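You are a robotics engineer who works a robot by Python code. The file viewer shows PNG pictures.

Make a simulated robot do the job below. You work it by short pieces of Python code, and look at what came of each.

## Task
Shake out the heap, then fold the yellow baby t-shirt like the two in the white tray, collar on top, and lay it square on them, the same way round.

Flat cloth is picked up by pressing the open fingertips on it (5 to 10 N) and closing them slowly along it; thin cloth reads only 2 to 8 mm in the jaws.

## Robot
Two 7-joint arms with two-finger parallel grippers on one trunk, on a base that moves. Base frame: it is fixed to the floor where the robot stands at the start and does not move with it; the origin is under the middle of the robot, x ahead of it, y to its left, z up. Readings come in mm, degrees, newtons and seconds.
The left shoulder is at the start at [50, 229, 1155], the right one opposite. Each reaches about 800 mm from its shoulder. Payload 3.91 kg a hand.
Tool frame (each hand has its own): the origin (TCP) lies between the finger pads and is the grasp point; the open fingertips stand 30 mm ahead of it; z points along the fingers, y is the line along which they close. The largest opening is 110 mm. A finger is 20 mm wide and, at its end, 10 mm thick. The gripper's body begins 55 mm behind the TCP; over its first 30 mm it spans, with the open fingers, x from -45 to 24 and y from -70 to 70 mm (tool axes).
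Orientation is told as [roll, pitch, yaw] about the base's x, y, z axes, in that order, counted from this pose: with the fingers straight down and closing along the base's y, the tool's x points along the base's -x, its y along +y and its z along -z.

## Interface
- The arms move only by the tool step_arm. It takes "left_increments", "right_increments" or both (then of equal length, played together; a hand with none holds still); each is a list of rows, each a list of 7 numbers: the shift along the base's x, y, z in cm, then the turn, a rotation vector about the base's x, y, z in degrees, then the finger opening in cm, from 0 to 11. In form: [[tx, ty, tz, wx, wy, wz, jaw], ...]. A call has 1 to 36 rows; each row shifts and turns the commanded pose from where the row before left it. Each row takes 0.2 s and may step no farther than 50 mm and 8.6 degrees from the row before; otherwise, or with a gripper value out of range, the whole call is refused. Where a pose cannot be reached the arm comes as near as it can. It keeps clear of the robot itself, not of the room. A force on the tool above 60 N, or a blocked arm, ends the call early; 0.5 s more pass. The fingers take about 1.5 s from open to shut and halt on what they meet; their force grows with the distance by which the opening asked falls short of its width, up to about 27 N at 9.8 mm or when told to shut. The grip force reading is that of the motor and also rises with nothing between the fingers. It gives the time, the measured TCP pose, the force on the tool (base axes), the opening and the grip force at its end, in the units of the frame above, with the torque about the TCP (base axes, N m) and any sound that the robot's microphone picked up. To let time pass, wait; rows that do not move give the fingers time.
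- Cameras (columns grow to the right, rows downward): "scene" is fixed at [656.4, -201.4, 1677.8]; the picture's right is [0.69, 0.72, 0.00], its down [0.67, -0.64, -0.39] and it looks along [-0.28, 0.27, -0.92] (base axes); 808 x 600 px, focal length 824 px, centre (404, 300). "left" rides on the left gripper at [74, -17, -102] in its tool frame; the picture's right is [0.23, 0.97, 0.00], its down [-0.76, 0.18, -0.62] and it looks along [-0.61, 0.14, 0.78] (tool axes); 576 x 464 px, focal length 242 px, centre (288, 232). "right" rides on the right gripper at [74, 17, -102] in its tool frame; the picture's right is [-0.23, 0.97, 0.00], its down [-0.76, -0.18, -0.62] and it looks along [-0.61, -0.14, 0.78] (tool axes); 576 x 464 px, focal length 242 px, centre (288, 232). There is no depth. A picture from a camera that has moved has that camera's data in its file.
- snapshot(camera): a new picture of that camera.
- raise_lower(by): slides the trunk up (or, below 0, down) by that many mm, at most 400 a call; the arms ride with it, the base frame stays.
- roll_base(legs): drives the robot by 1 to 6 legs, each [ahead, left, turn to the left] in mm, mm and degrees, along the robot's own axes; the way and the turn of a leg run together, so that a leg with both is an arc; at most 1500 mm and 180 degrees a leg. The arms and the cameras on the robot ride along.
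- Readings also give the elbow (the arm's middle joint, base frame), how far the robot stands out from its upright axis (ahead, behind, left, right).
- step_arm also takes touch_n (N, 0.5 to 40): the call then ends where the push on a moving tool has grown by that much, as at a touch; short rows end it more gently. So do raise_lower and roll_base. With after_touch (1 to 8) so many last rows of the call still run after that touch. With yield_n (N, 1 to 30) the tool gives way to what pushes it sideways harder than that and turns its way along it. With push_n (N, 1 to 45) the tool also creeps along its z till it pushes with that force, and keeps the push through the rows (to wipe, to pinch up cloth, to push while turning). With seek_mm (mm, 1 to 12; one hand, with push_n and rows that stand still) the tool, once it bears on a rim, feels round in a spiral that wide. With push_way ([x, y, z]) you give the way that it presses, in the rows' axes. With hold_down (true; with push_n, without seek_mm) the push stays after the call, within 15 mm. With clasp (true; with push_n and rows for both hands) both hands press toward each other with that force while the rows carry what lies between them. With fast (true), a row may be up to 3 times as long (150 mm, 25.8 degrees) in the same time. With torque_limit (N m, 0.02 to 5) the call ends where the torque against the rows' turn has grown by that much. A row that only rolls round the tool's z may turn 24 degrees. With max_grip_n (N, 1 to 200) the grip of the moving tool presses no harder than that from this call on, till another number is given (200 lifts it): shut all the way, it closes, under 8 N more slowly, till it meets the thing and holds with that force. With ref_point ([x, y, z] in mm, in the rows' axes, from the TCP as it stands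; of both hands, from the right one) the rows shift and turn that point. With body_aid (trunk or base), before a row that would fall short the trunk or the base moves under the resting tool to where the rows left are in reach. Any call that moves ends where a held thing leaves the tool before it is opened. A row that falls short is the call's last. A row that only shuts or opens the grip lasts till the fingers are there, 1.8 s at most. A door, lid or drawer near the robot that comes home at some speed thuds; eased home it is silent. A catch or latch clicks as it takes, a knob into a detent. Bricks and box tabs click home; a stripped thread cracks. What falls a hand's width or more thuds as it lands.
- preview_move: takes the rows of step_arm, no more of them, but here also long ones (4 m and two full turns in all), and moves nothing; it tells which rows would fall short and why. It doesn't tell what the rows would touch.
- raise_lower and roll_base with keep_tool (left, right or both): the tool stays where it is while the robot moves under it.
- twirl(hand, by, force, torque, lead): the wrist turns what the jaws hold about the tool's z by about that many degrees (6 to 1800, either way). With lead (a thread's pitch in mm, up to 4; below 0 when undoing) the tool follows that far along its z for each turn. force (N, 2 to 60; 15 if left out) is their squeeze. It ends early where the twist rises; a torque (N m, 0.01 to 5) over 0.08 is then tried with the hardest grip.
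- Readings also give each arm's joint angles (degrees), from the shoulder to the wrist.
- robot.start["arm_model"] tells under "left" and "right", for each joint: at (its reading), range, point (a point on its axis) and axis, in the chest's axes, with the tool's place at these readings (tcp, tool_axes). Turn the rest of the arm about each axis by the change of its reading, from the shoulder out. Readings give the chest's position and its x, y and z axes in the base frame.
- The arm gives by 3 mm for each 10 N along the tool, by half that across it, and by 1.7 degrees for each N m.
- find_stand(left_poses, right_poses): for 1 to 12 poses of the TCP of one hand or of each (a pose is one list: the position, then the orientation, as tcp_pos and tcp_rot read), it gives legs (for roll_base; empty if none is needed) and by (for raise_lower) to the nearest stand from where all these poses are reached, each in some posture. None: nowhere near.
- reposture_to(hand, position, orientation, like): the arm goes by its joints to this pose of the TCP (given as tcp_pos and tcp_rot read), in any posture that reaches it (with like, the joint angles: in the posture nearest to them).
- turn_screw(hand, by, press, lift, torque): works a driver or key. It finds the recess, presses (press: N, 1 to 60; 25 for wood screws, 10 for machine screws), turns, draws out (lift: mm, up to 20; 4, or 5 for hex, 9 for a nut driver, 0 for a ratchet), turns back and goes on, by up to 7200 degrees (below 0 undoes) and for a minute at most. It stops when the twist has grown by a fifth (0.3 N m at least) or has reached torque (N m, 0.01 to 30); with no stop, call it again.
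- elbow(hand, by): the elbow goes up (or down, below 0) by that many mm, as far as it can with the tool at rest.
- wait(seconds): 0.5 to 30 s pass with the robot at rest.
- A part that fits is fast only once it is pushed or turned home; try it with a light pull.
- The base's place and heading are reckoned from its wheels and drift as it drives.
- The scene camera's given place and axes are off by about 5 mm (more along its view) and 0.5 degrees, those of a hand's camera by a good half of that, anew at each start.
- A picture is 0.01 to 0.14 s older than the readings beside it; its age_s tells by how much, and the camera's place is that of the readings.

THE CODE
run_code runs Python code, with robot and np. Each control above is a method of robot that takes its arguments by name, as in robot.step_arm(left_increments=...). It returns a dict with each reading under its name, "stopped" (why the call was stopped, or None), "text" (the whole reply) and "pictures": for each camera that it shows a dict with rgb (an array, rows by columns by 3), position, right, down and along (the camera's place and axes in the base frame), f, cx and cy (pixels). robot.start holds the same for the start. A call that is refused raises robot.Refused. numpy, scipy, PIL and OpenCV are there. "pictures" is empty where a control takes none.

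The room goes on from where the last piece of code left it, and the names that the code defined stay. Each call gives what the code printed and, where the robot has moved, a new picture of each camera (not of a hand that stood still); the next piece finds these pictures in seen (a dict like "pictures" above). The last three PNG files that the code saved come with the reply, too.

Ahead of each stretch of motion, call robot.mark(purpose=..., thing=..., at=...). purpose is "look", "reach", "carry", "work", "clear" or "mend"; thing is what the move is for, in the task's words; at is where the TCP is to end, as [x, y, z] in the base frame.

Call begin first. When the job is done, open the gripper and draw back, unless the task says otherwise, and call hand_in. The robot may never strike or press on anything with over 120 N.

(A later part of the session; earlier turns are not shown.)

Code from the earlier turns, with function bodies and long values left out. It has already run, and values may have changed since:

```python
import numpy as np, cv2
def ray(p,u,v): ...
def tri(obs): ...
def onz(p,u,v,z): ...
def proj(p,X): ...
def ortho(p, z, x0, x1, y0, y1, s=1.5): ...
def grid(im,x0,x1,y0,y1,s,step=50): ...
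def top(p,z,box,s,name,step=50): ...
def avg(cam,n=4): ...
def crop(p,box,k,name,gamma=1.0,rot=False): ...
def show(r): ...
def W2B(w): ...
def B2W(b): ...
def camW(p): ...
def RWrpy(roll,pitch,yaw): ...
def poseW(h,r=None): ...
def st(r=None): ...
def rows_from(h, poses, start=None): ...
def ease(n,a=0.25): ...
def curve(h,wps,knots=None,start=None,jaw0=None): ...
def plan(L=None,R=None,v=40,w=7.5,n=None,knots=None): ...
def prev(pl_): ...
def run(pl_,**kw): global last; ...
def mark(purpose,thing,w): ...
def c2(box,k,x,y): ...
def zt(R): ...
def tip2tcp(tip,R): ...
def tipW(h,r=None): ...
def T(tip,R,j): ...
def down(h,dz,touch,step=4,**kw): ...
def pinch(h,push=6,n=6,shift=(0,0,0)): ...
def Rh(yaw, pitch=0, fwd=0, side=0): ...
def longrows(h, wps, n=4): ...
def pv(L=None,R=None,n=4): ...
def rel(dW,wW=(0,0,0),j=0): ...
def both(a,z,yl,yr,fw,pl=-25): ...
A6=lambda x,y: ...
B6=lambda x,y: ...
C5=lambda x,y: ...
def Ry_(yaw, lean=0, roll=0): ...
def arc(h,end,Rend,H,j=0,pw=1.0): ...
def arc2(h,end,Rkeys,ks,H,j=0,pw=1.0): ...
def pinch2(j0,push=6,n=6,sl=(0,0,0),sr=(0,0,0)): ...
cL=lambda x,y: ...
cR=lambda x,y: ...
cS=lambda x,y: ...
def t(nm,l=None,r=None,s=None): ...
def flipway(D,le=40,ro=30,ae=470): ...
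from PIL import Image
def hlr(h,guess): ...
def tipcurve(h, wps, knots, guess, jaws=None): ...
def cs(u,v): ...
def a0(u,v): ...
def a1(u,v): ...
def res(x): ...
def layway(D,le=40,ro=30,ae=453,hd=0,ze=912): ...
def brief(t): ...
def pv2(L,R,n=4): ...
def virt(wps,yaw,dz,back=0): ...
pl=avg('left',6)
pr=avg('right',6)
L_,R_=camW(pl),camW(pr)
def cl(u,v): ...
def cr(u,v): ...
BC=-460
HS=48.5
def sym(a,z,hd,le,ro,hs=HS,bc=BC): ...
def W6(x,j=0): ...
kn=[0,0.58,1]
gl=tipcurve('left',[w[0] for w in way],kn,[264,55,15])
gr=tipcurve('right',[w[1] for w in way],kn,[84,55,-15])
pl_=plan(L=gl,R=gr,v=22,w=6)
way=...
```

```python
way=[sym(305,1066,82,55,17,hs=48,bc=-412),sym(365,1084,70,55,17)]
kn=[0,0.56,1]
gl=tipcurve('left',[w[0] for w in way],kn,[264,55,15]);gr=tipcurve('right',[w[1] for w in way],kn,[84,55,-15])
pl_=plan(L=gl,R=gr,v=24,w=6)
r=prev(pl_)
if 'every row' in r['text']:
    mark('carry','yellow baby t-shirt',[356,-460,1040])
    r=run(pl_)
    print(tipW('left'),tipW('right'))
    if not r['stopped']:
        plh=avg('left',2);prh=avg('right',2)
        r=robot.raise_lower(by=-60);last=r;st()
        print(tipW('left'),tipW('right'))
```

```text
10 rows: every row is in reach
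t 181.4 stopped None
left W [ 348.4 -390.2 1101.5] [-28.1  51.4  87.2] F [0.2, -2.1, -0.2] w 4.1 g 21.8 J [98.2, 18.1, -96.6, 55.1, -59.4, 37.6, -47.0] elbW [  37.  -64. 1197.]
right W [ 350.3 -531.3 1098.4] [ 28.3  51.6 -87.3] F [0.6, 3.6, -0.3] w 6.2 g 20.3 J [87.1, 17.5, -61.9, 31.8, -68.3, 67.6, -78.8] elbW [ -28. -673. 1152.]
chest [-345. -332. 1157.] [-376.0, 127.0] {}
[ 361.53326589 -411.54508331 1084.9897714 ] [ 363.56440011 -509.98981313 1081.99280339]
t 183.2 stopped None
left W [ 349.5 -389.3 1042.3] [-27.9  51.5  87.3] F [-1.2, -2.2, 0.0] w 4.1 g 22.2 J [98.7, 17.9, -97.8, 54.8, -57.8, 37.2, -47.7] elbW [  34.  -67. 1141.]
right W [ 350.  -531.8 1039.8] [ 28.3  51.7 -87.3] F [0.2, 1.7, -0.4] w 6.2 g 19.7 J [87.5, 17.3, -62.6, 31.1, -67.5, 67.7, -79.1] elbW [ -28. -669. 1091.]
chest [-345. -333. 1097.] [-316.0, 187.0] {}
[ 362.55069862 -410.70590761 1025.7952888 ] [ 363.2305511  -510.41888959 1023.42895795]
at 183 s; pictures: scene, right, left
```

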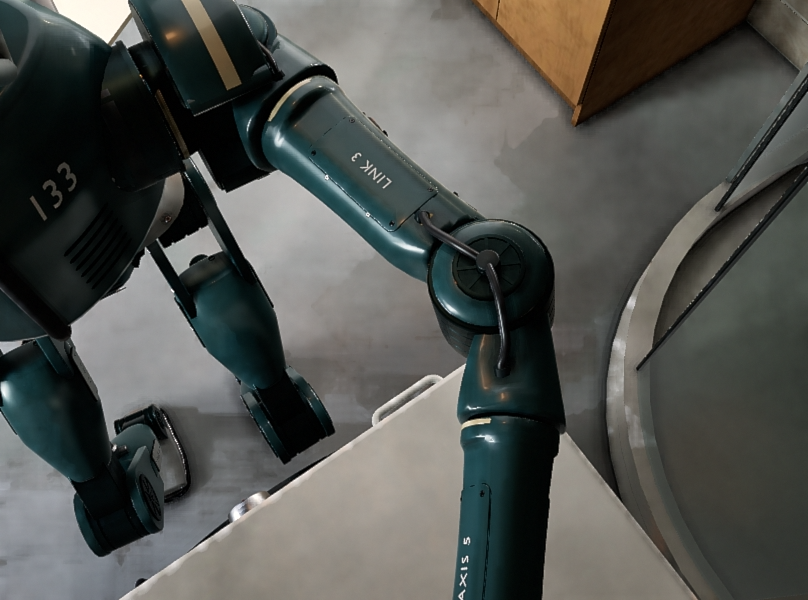

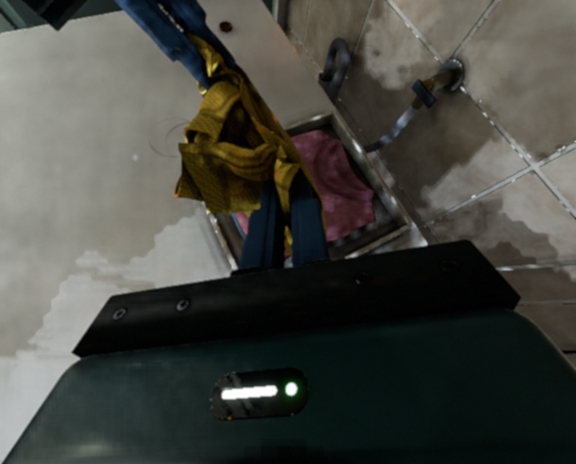

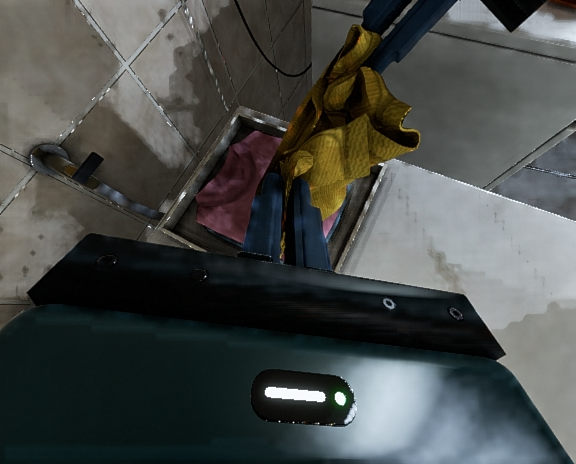

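```python
pl=avg('left',6);pr=avg('right',6)
L_,R_=camW(pl),camW(pr)
def ov(p,lines,k,name,box,gamma=0.6):
    im=cv2.resize(p['rgb'][box[1]:box[3],box[0]:box[2]],None,fx=k,fy=k,interpolation=cv2.INTER_CUBIC)
    im=(255*(im/255.)**gamma).astype(np.uint8)
    for pts,col in lines:
        q=((proj(p,np.array(pts,float))-box[:2]+.5)*k).astype(np.int32)
        if len(q)==1: cv2.circle(im,tuple(int(x) for x in q[0]),4,col,-1)
        else: cv2.polylines(im,[q],False,col,1,cv2.LINE_AA)
    Image.fromarray(im).save(name)
pink=[[343,-386,887],[343,-533,887],[497,-537,890],[513,-497,890],[513,-413,890],[497,-385,890],[343,-386,887]]
hang=[[363,-385,1024],[363,-385,908],[363,-535,908],[363,-535,1024]]
ov(L_,[(pink,(0,255,255)),(hang,(255,0,0))],4,'a.png',(180,10,440,280))
ov(R_,[(pink,(0,255,255)),(hang,(255,0,0))],4,'b.png',(150,10,410,280))
crop(plh,(180,10,440,280),4,'c.png',0.6)
print(L_['position'].round(),R_['position'].round())
```

```text
[ 320. -358. 1160.] [ 319. -565. 1158.]
at 184 s; pictures: a.png, b.png, c.png
```

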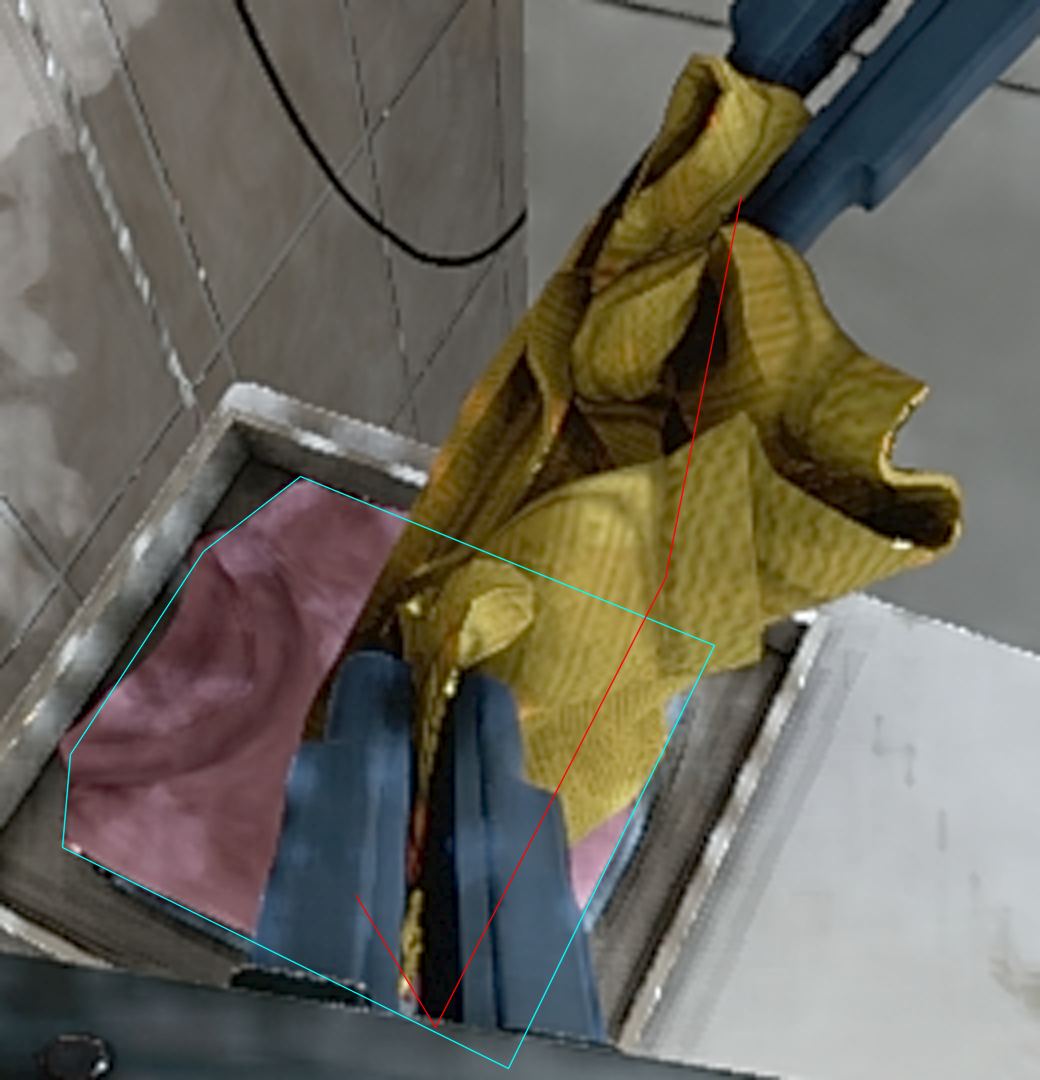

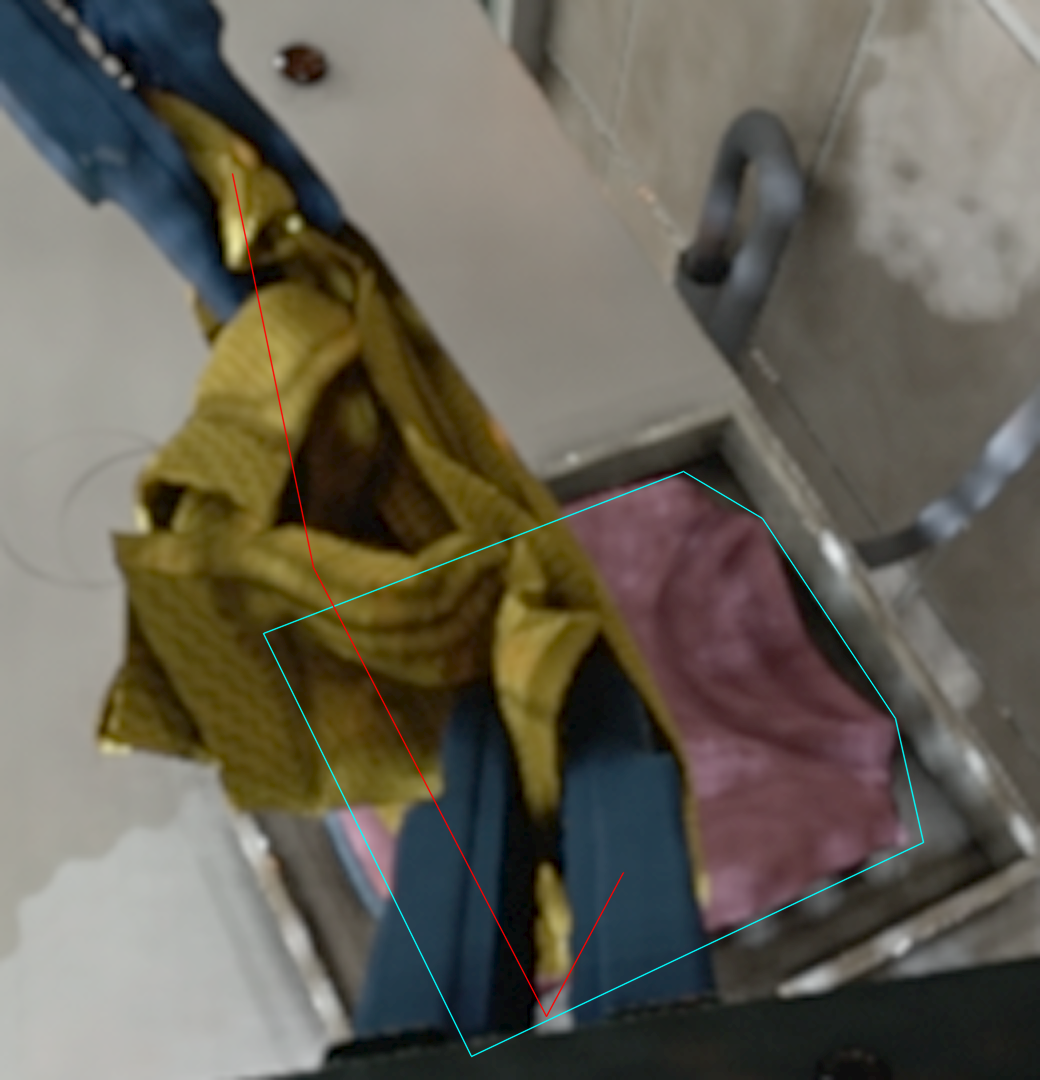

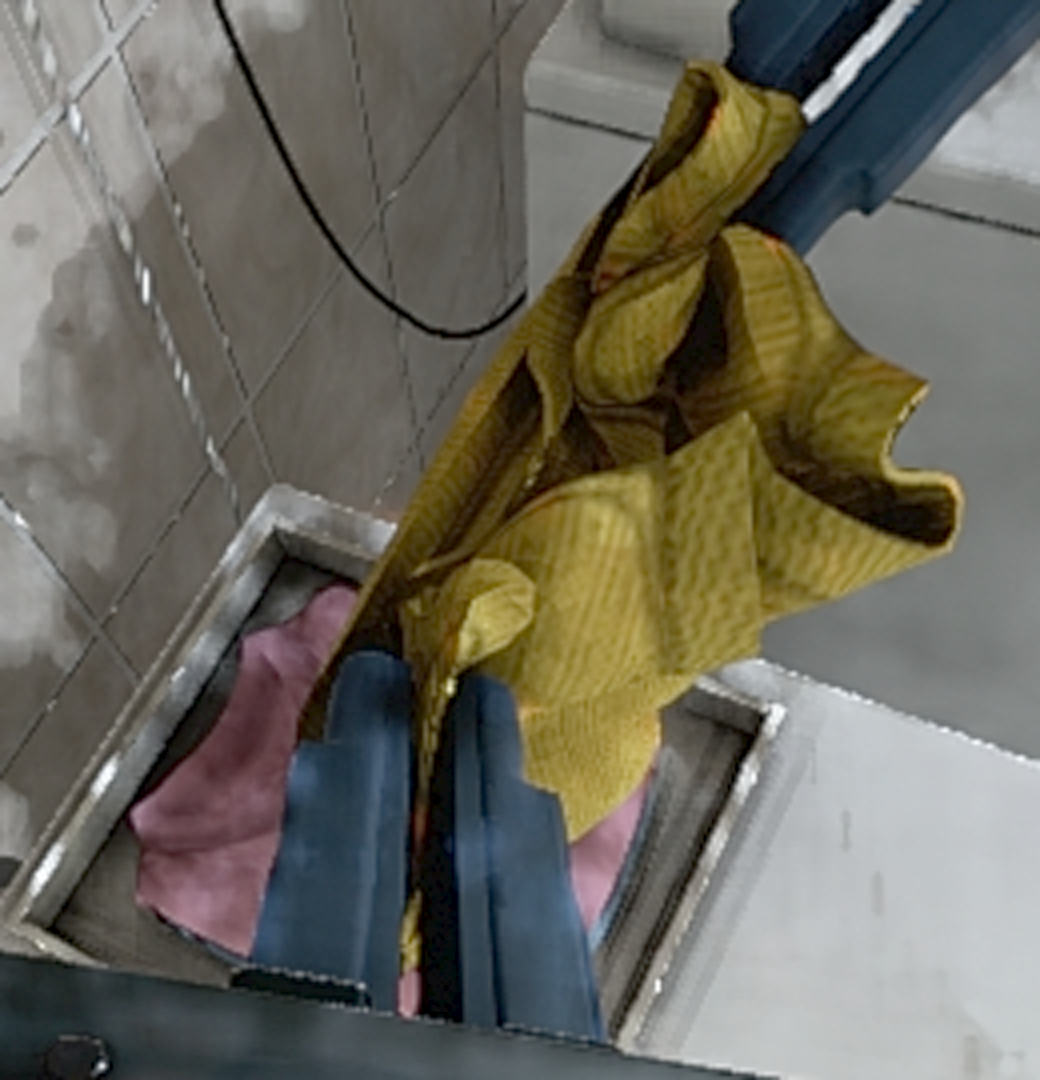

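```python
way=[sym(352,1002,58,54,9,hs=49),sym(391,993,44,53,0,hs=49),sym(428,964,24,52,-13,hs=49)]
kn=[0,0.28,0.62,1]
gl=tipcurve('left',[w[0] for w in way],kn,[290,55,17]);gr=tipcurve('right',[w[1] for w in way],kn,[70,55,-17])
pl_=plan(L=gl,R=gr,v=18,w=6)
r=prev(pl_)
if 'every row' in r['text']:
    mark('carry','yellow baby t-shirt',[405,-460,981])
    r=run(pl_)
    print(tipW('left'),tipW('right'))
```

```text
13 rows: every row is in reach
t 186.7 stopped None
left W [ 409.1 -396.9  979.2] [ 20.2  50.3 171.9] F [0.3, -1.2, 0.0] w 4.1 g 21.9 J [100.1, 1.7, -122.8, 38.1, -62.8, 26.1, 22.2] elbW [  36. -152. 1139.]
right W [ 408.2 -524.   981. ] [ -20.3   49.9 -171.7] F [0.2, 2.3, -0.7] w 6.4 g 19.6 J [86.6, 9.3, -73.0, 24.2, -77.8, 47.5, -20.6] elbW [ -17. -630. 1084.]
chest [-345. -333. 1097.] [-316.0, 187.0] {}
[ 429.11011336 -410.19314027  961.2156258 ] [ 427.9909336  -510.58931465  962.87650725]
at 187 s; pictures: scene, right, left
```

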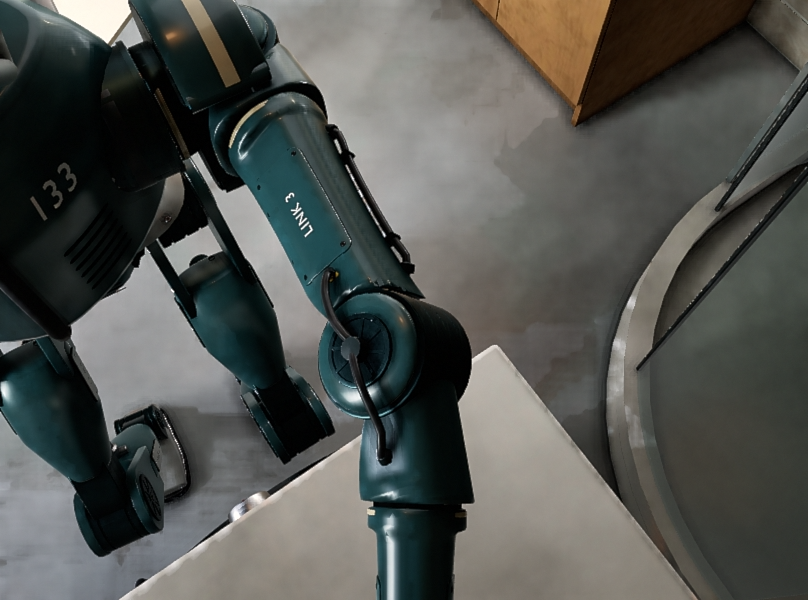

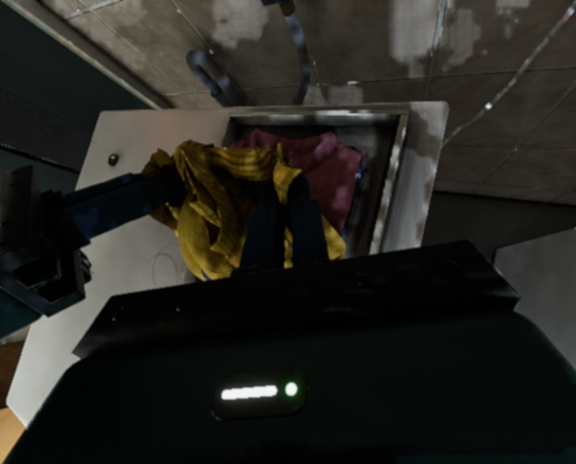

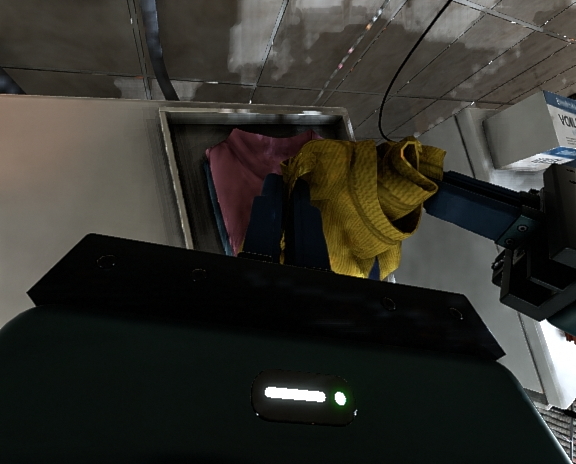

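```python
pl=avg('left',8);pr=avg('right',8)
L_,R_=camW(pl),camW(pr)
ov(L_,[(pink,(0,255,255))],4,'a.png',(180,100,480,300),0.5)
ov(R_,[(pink,(0,255,255))],4,'b.png',(110,100,410,300),0.5)
print(L_['position'].round(),R_['position'].round())
```

```text
[ 395. -345. 1096.] [ 393. -577. 1096.]
at 187 s; pictures: a.png, b.png
```

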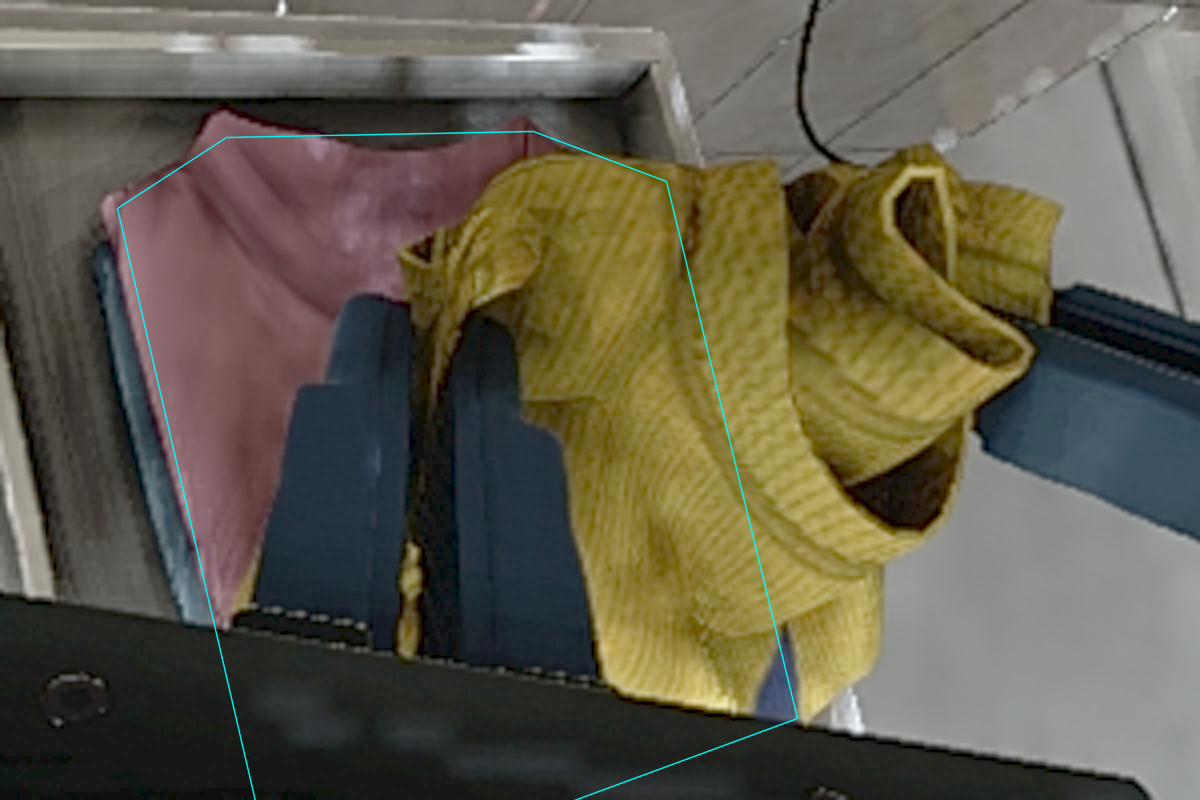

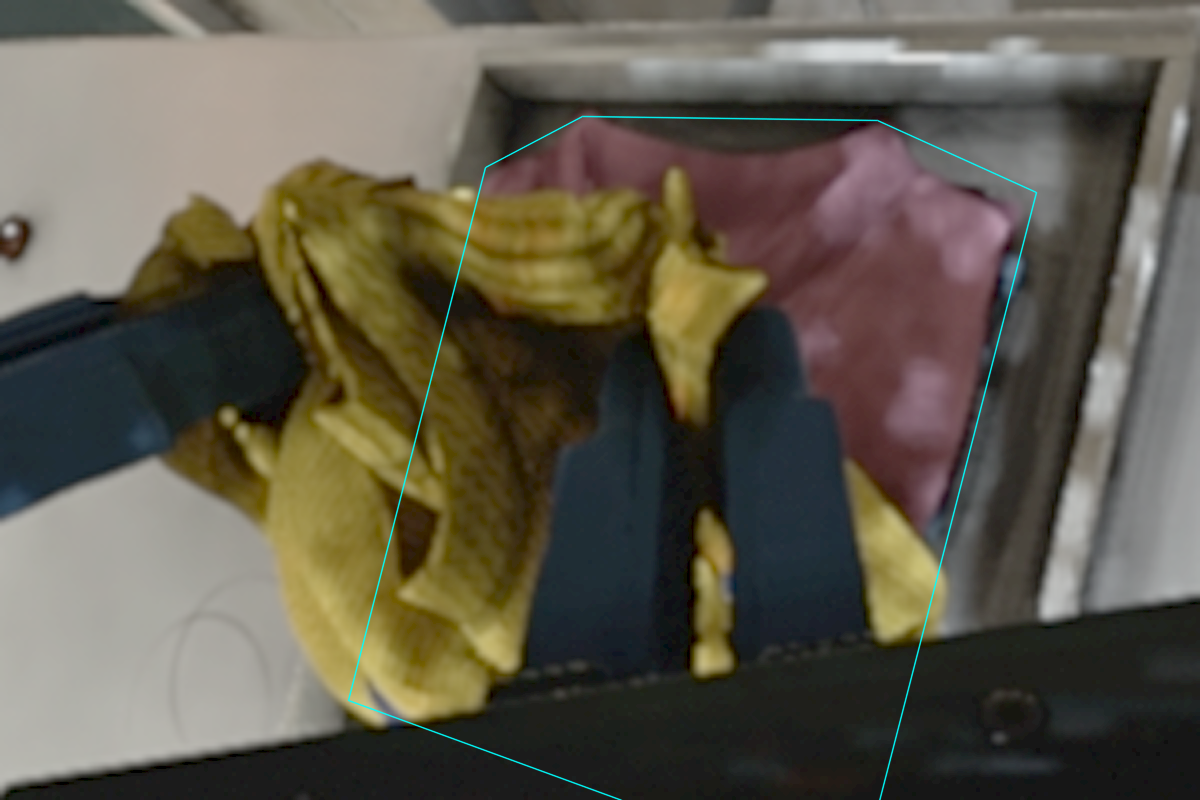

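```python
way=[sym(445,940,11,50.5,-22,hs=50.5),sym(454,913,0,49,-30,hs=51)]
kn=[0,0.52,1]
gl=tipcurve('left',[w[0] for w in way],kn,[336,52,-13]);gr=tipcurve('right',[w[1] for w in way],kn,[24,52,13])
pl_=plan(L=gl,R=gr,v=16,w=6)
r=prev(pl_)
if 'every row' in r['text']:
    mark('carry','yellow baby t-shirt',[431,-460,930])
    r=run(pl_)
    print(tipW('left'),tipW('right'))
    pl=avg('left',8);pr=avg('right',8)
    L_,R_=camW(pl),camW(pr)
    ov(L_,[(pink,(0,255,255))],4,'a.png',(180,60,480,300),0.5)
    ov(R_,[(pink,(0,255,255))],4,'b.png',(110,60,410,300),0.5)
```

```text
6 rows: right hand would fall short: row 5 (row 5: the arm is stretched; short by 6.0 mm and 3.0 degrees; another posture of the arm reaches the last pose; with body_aid the robot looks for a place from which the rows are in reach)
at 187 s; pictures: scene
```

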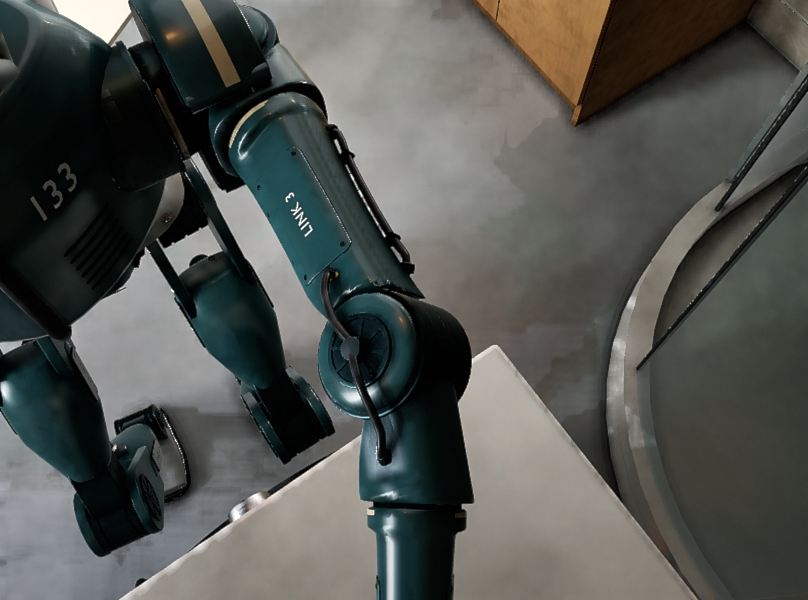

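```python
way=[sym(444,940,11,52,-22,hs=50.5),sym(453,914,0,52,-30,hs=51)]
gl=tipcurve('left',[w[0] for w in way],kn,[336,52,-13]);gr=tipcurve('right',[w[1] for w in way],kn,[24,52,13])
pl_=plan(L=gl,R=gr,v=16,w=6)
r=prev(pl_)
if 'every row' in r['text']:
    mark('carry','yellow baby t-shirt',[429,-460,930])
    r=run(pl_)
    print(tipW('left'),tipW('right'))
    pl=avg('left',8);pr=avg('right',8)
    L_,R_=camW(pl),camW(pr)
    ov(L_,[(pink,(0,255,255))],4,'a.png',(180,60,480,300),0.5)
    ov(R_,[(pink,(0,255,255))],4,'b.png',(110,60,410,300),0.5)
```

```text
7 rows: every row is in reach
t 188.9 stopped None
left W [ 427.3 -400.6  931.7] [  43.6   42.8 -147.2] F [0.4, -0.9, 1.1] w 4.0 g 21.5 J [93.0, -5.0, -127.8, 30.0, -88.6, 20.9, 76.2] elbW [  31. -184. 1101.]
right W [ 429.7 -519.1  931.1] [-43.3  43.2 147.2] F [0.4, 0.7, 2.2] w 6.1 g 19.1 J [81.5, 7.0, -79.7, 24.8, -85.1, 29.7, 16.2] elbW [ -18. -615. 1055.]
chest [-345. -333. 1097.] [-316.0, 187.0] {}
[ 450.94088368 -409.97730784  915.75960435] [ 453.39936343 -509.87416555  915.18429475]
at 189 s; pictures: scene, right, left, a.png, b.png
```

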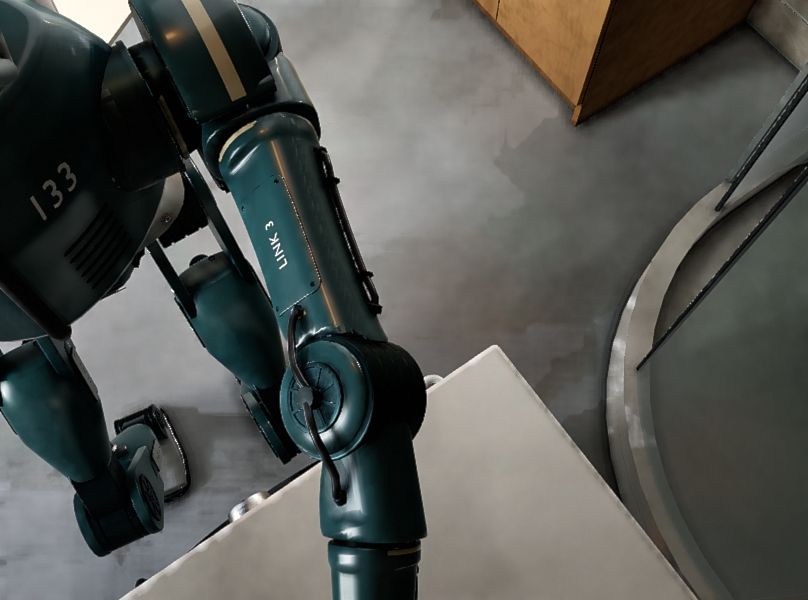

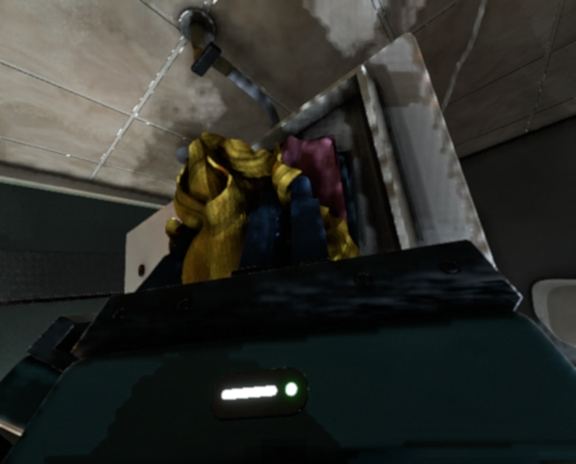

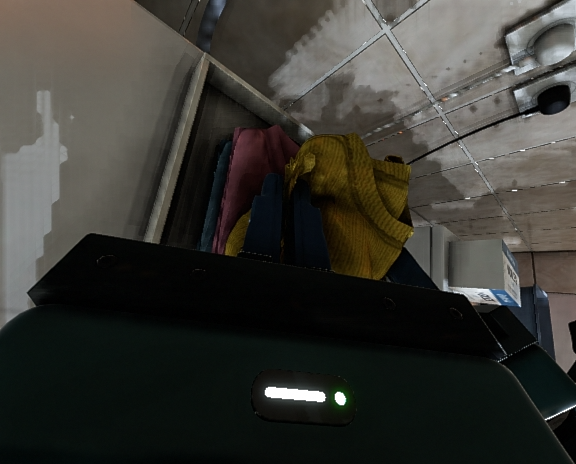

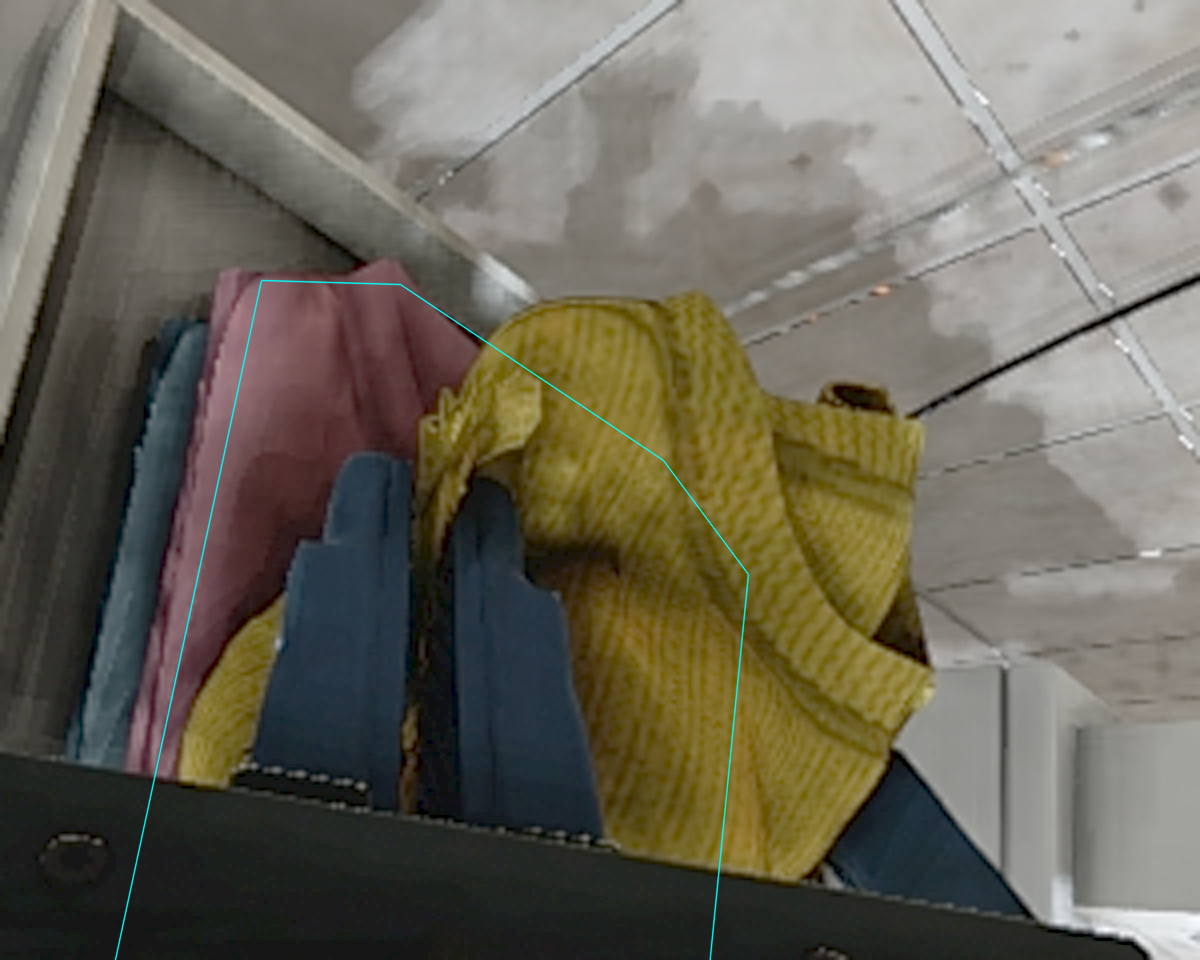

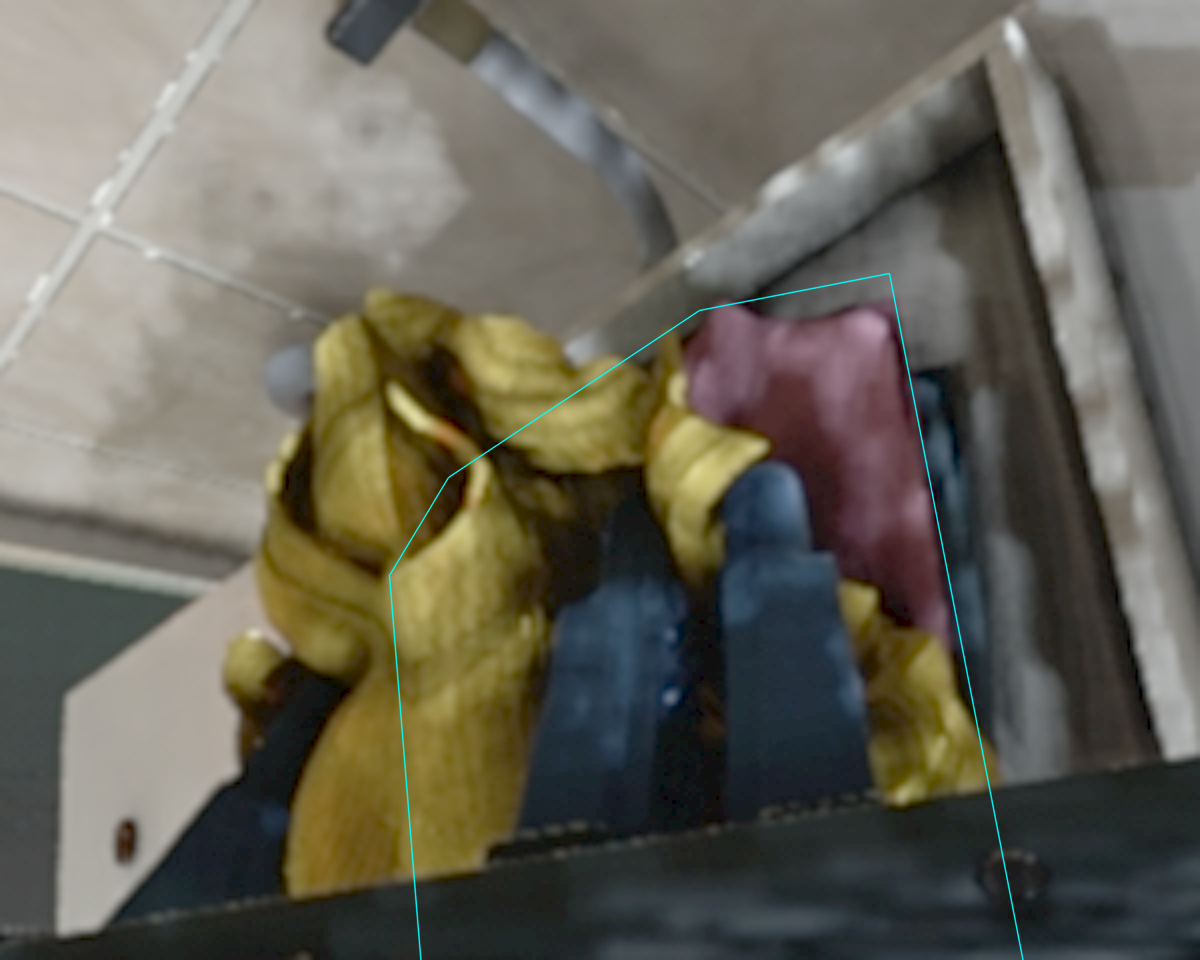

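```python
way=[sym(452,917,0,52,-30,hs=60),sym(447,935,0,51,-28,hs=82),sym(405,1005,2,40,-18,hs=100)]
kn=[0,0.2,0.45,1]
gl=tipcurve('left',[w[0] for w in way],kn,[360,52,-30],jaws=[6,26,26,26]);gr=tipcurve('right',[w[1] for w in way],kn,[0,52,30],jaws=[8,26,26,26])
ss=[0.07,0.14,0.2,0.22,0.28,0.36,0.45,0.56,0.68,0.8,0.9,0.97,1]
pl_={'left_increments':rows_from('left',[gl(s) for s in ss]),'right_increments':rows_from('right',[gr(s) for s in ss])}
r=prev(pl_)
if 'every row' in r['text']:
    mark('clear','yellow baby t-shirt',[386,-460,1027])
    r=run(pl_)
    print(tipW('left'),tipW('right'))
    pl=avg('left',8);pr=avg('right',8)
    L_,R_=camW(pl),camW(pr)
    ov(L_,[(pink,(0,255,255))],4,'a.png',(200,60,500,300),0.6)
    ov(R_,[(pink,(0,255,255))],4,'b.png',(90,60,390,300),0.6)
```

```text
13 rows: every row is in reach
t 192.3 stopped None
left W [ 387.5 -349.8 1026.7] [  23.    38.  -167.4] F [0.5, -0.3, -0.2] w 25.5 g 0.1 J [106.7, 7.8, -114.6, 47.4, -81.2, 45.5, 53.8] elbW [  28. -119. 1175.]
right W [ 386.8 -567.9 1027.1] [-23.   37.5 167.5] F [0.5, 1.1, 0.3] w 25.9 g 0.1 J [94.6, 16.3, -83.0, 35.6, -86.5, 55.9, 15.9] elbW [ -27. -666. 1125.]
chest [-345. -333. 1097.] [-316.0, 187.0] {}
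[ 406.63900077 -357.52058226 1004.9389683 ] [ 405.74823571 -560.07744651 1005.19143199]
at 192 s; pictures: scene, right, left, a.png, b.png
```

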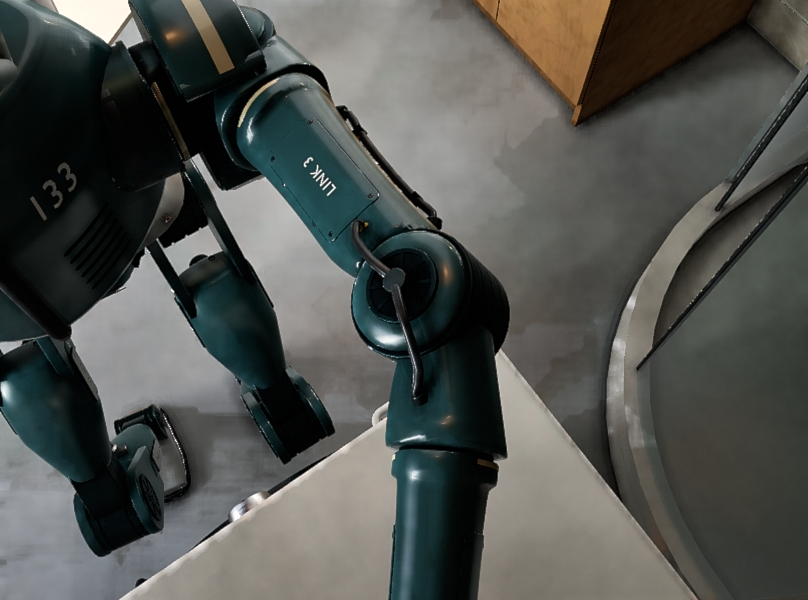

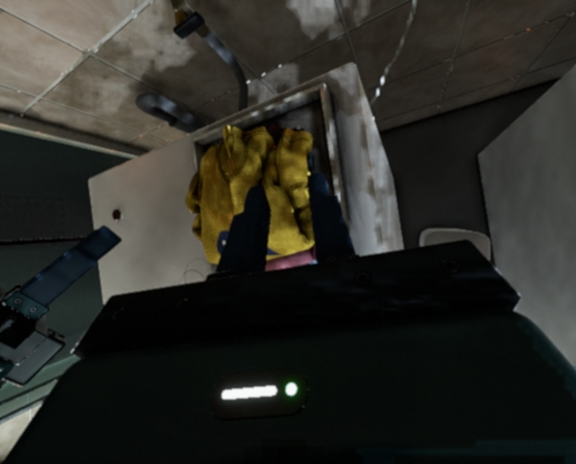

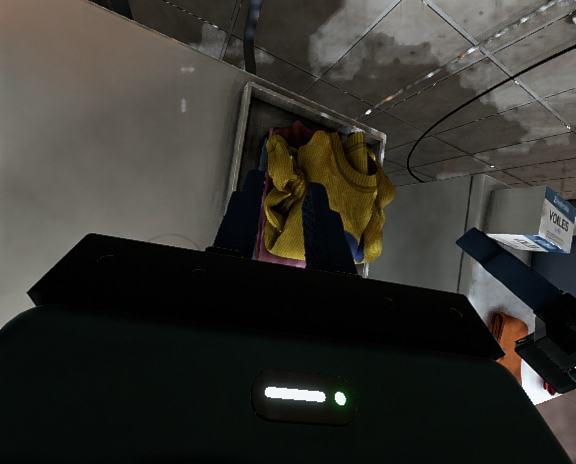

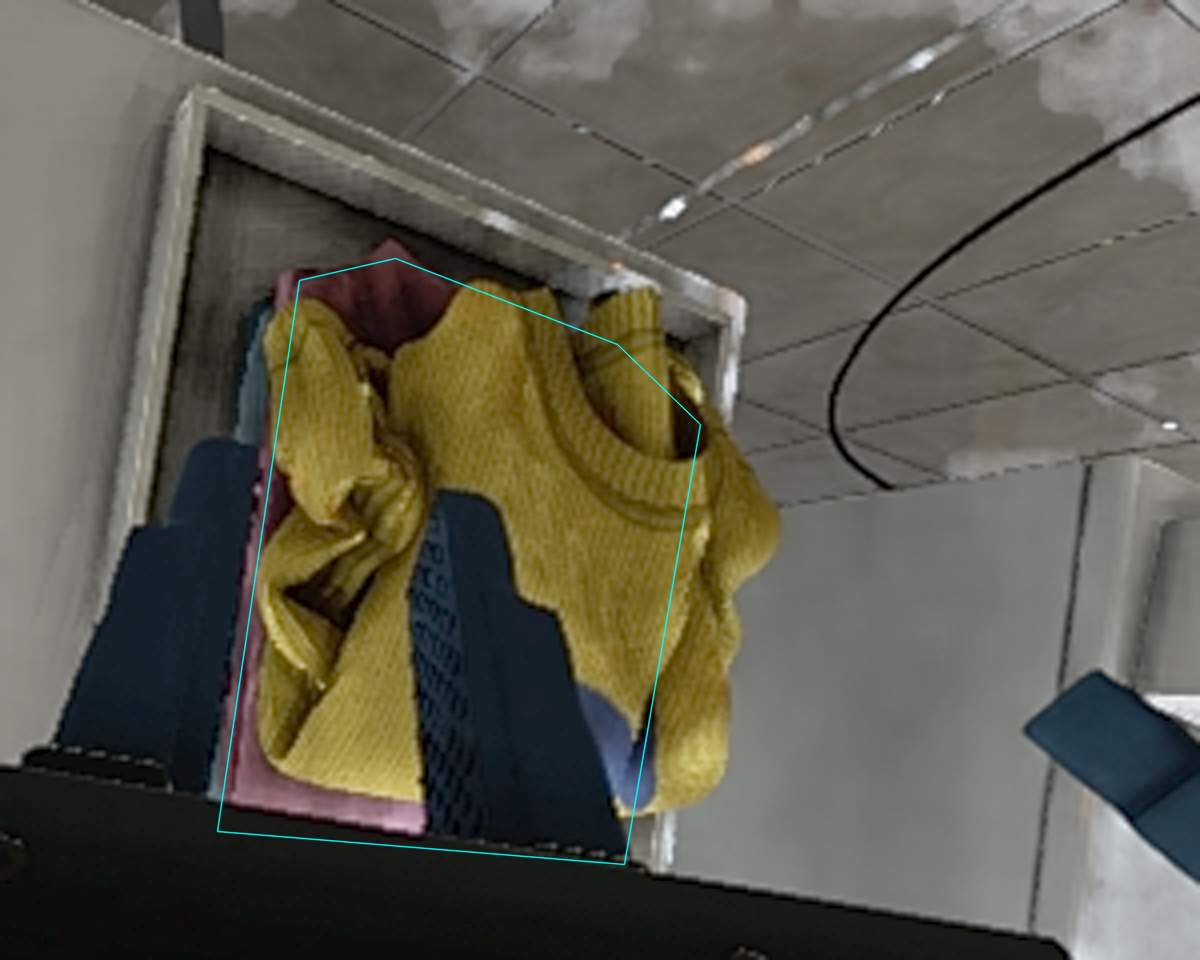

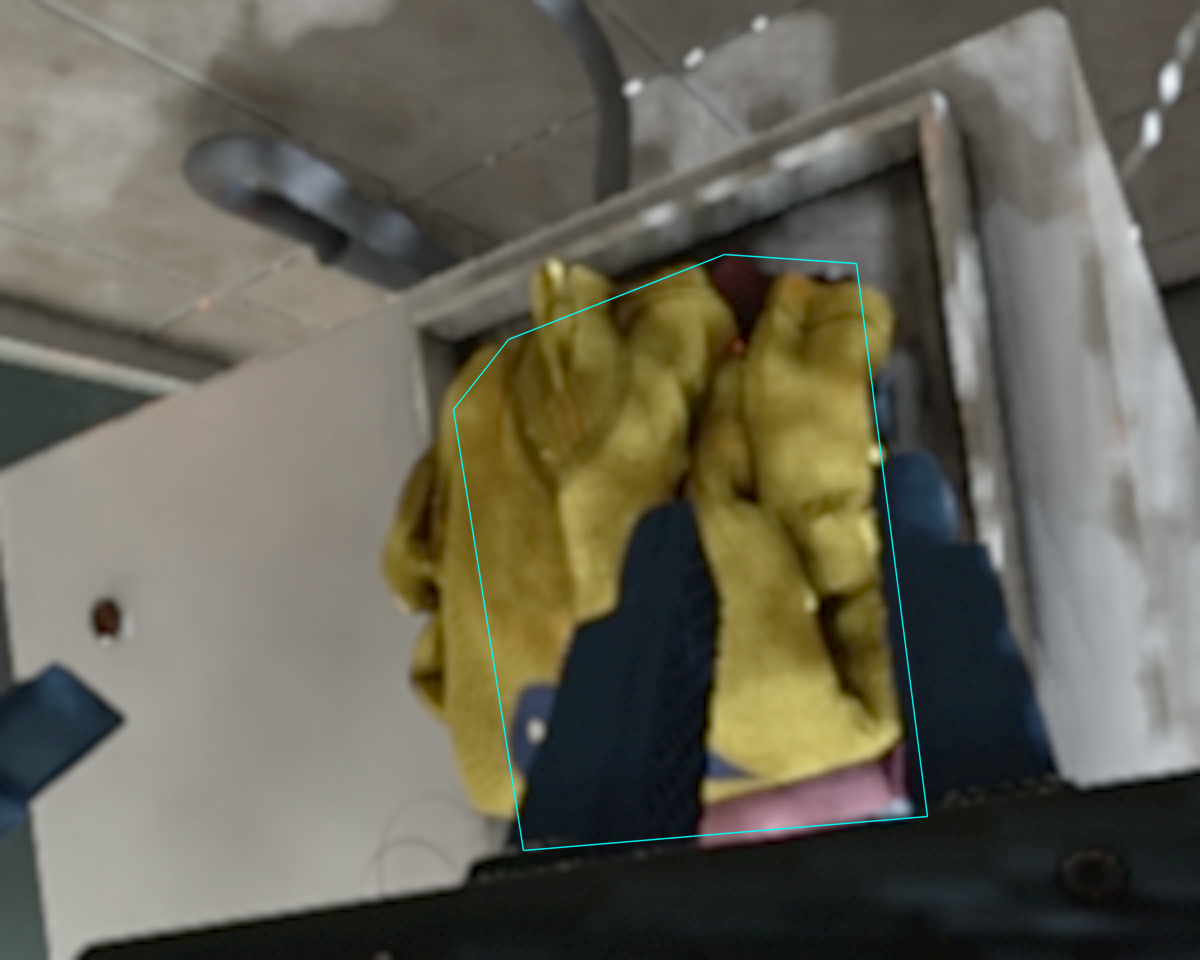

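```python
pl30,pr30=L_,R_
top(L_,915,(320,540,-560,-360),4.5,'a.png',20)
top(R_,915,(320,540,-560,-360),4.5,'b.png',20)
crop(pl,(250,115,410,275),7,'c.png',0.55)
print(L_['position'].round(),R_['position'].round())
```

```text
[ 380. -296. 1142.] [ 377. -624. 1142.]
at 192 s; pictures: a.png, b.png, c.png
```

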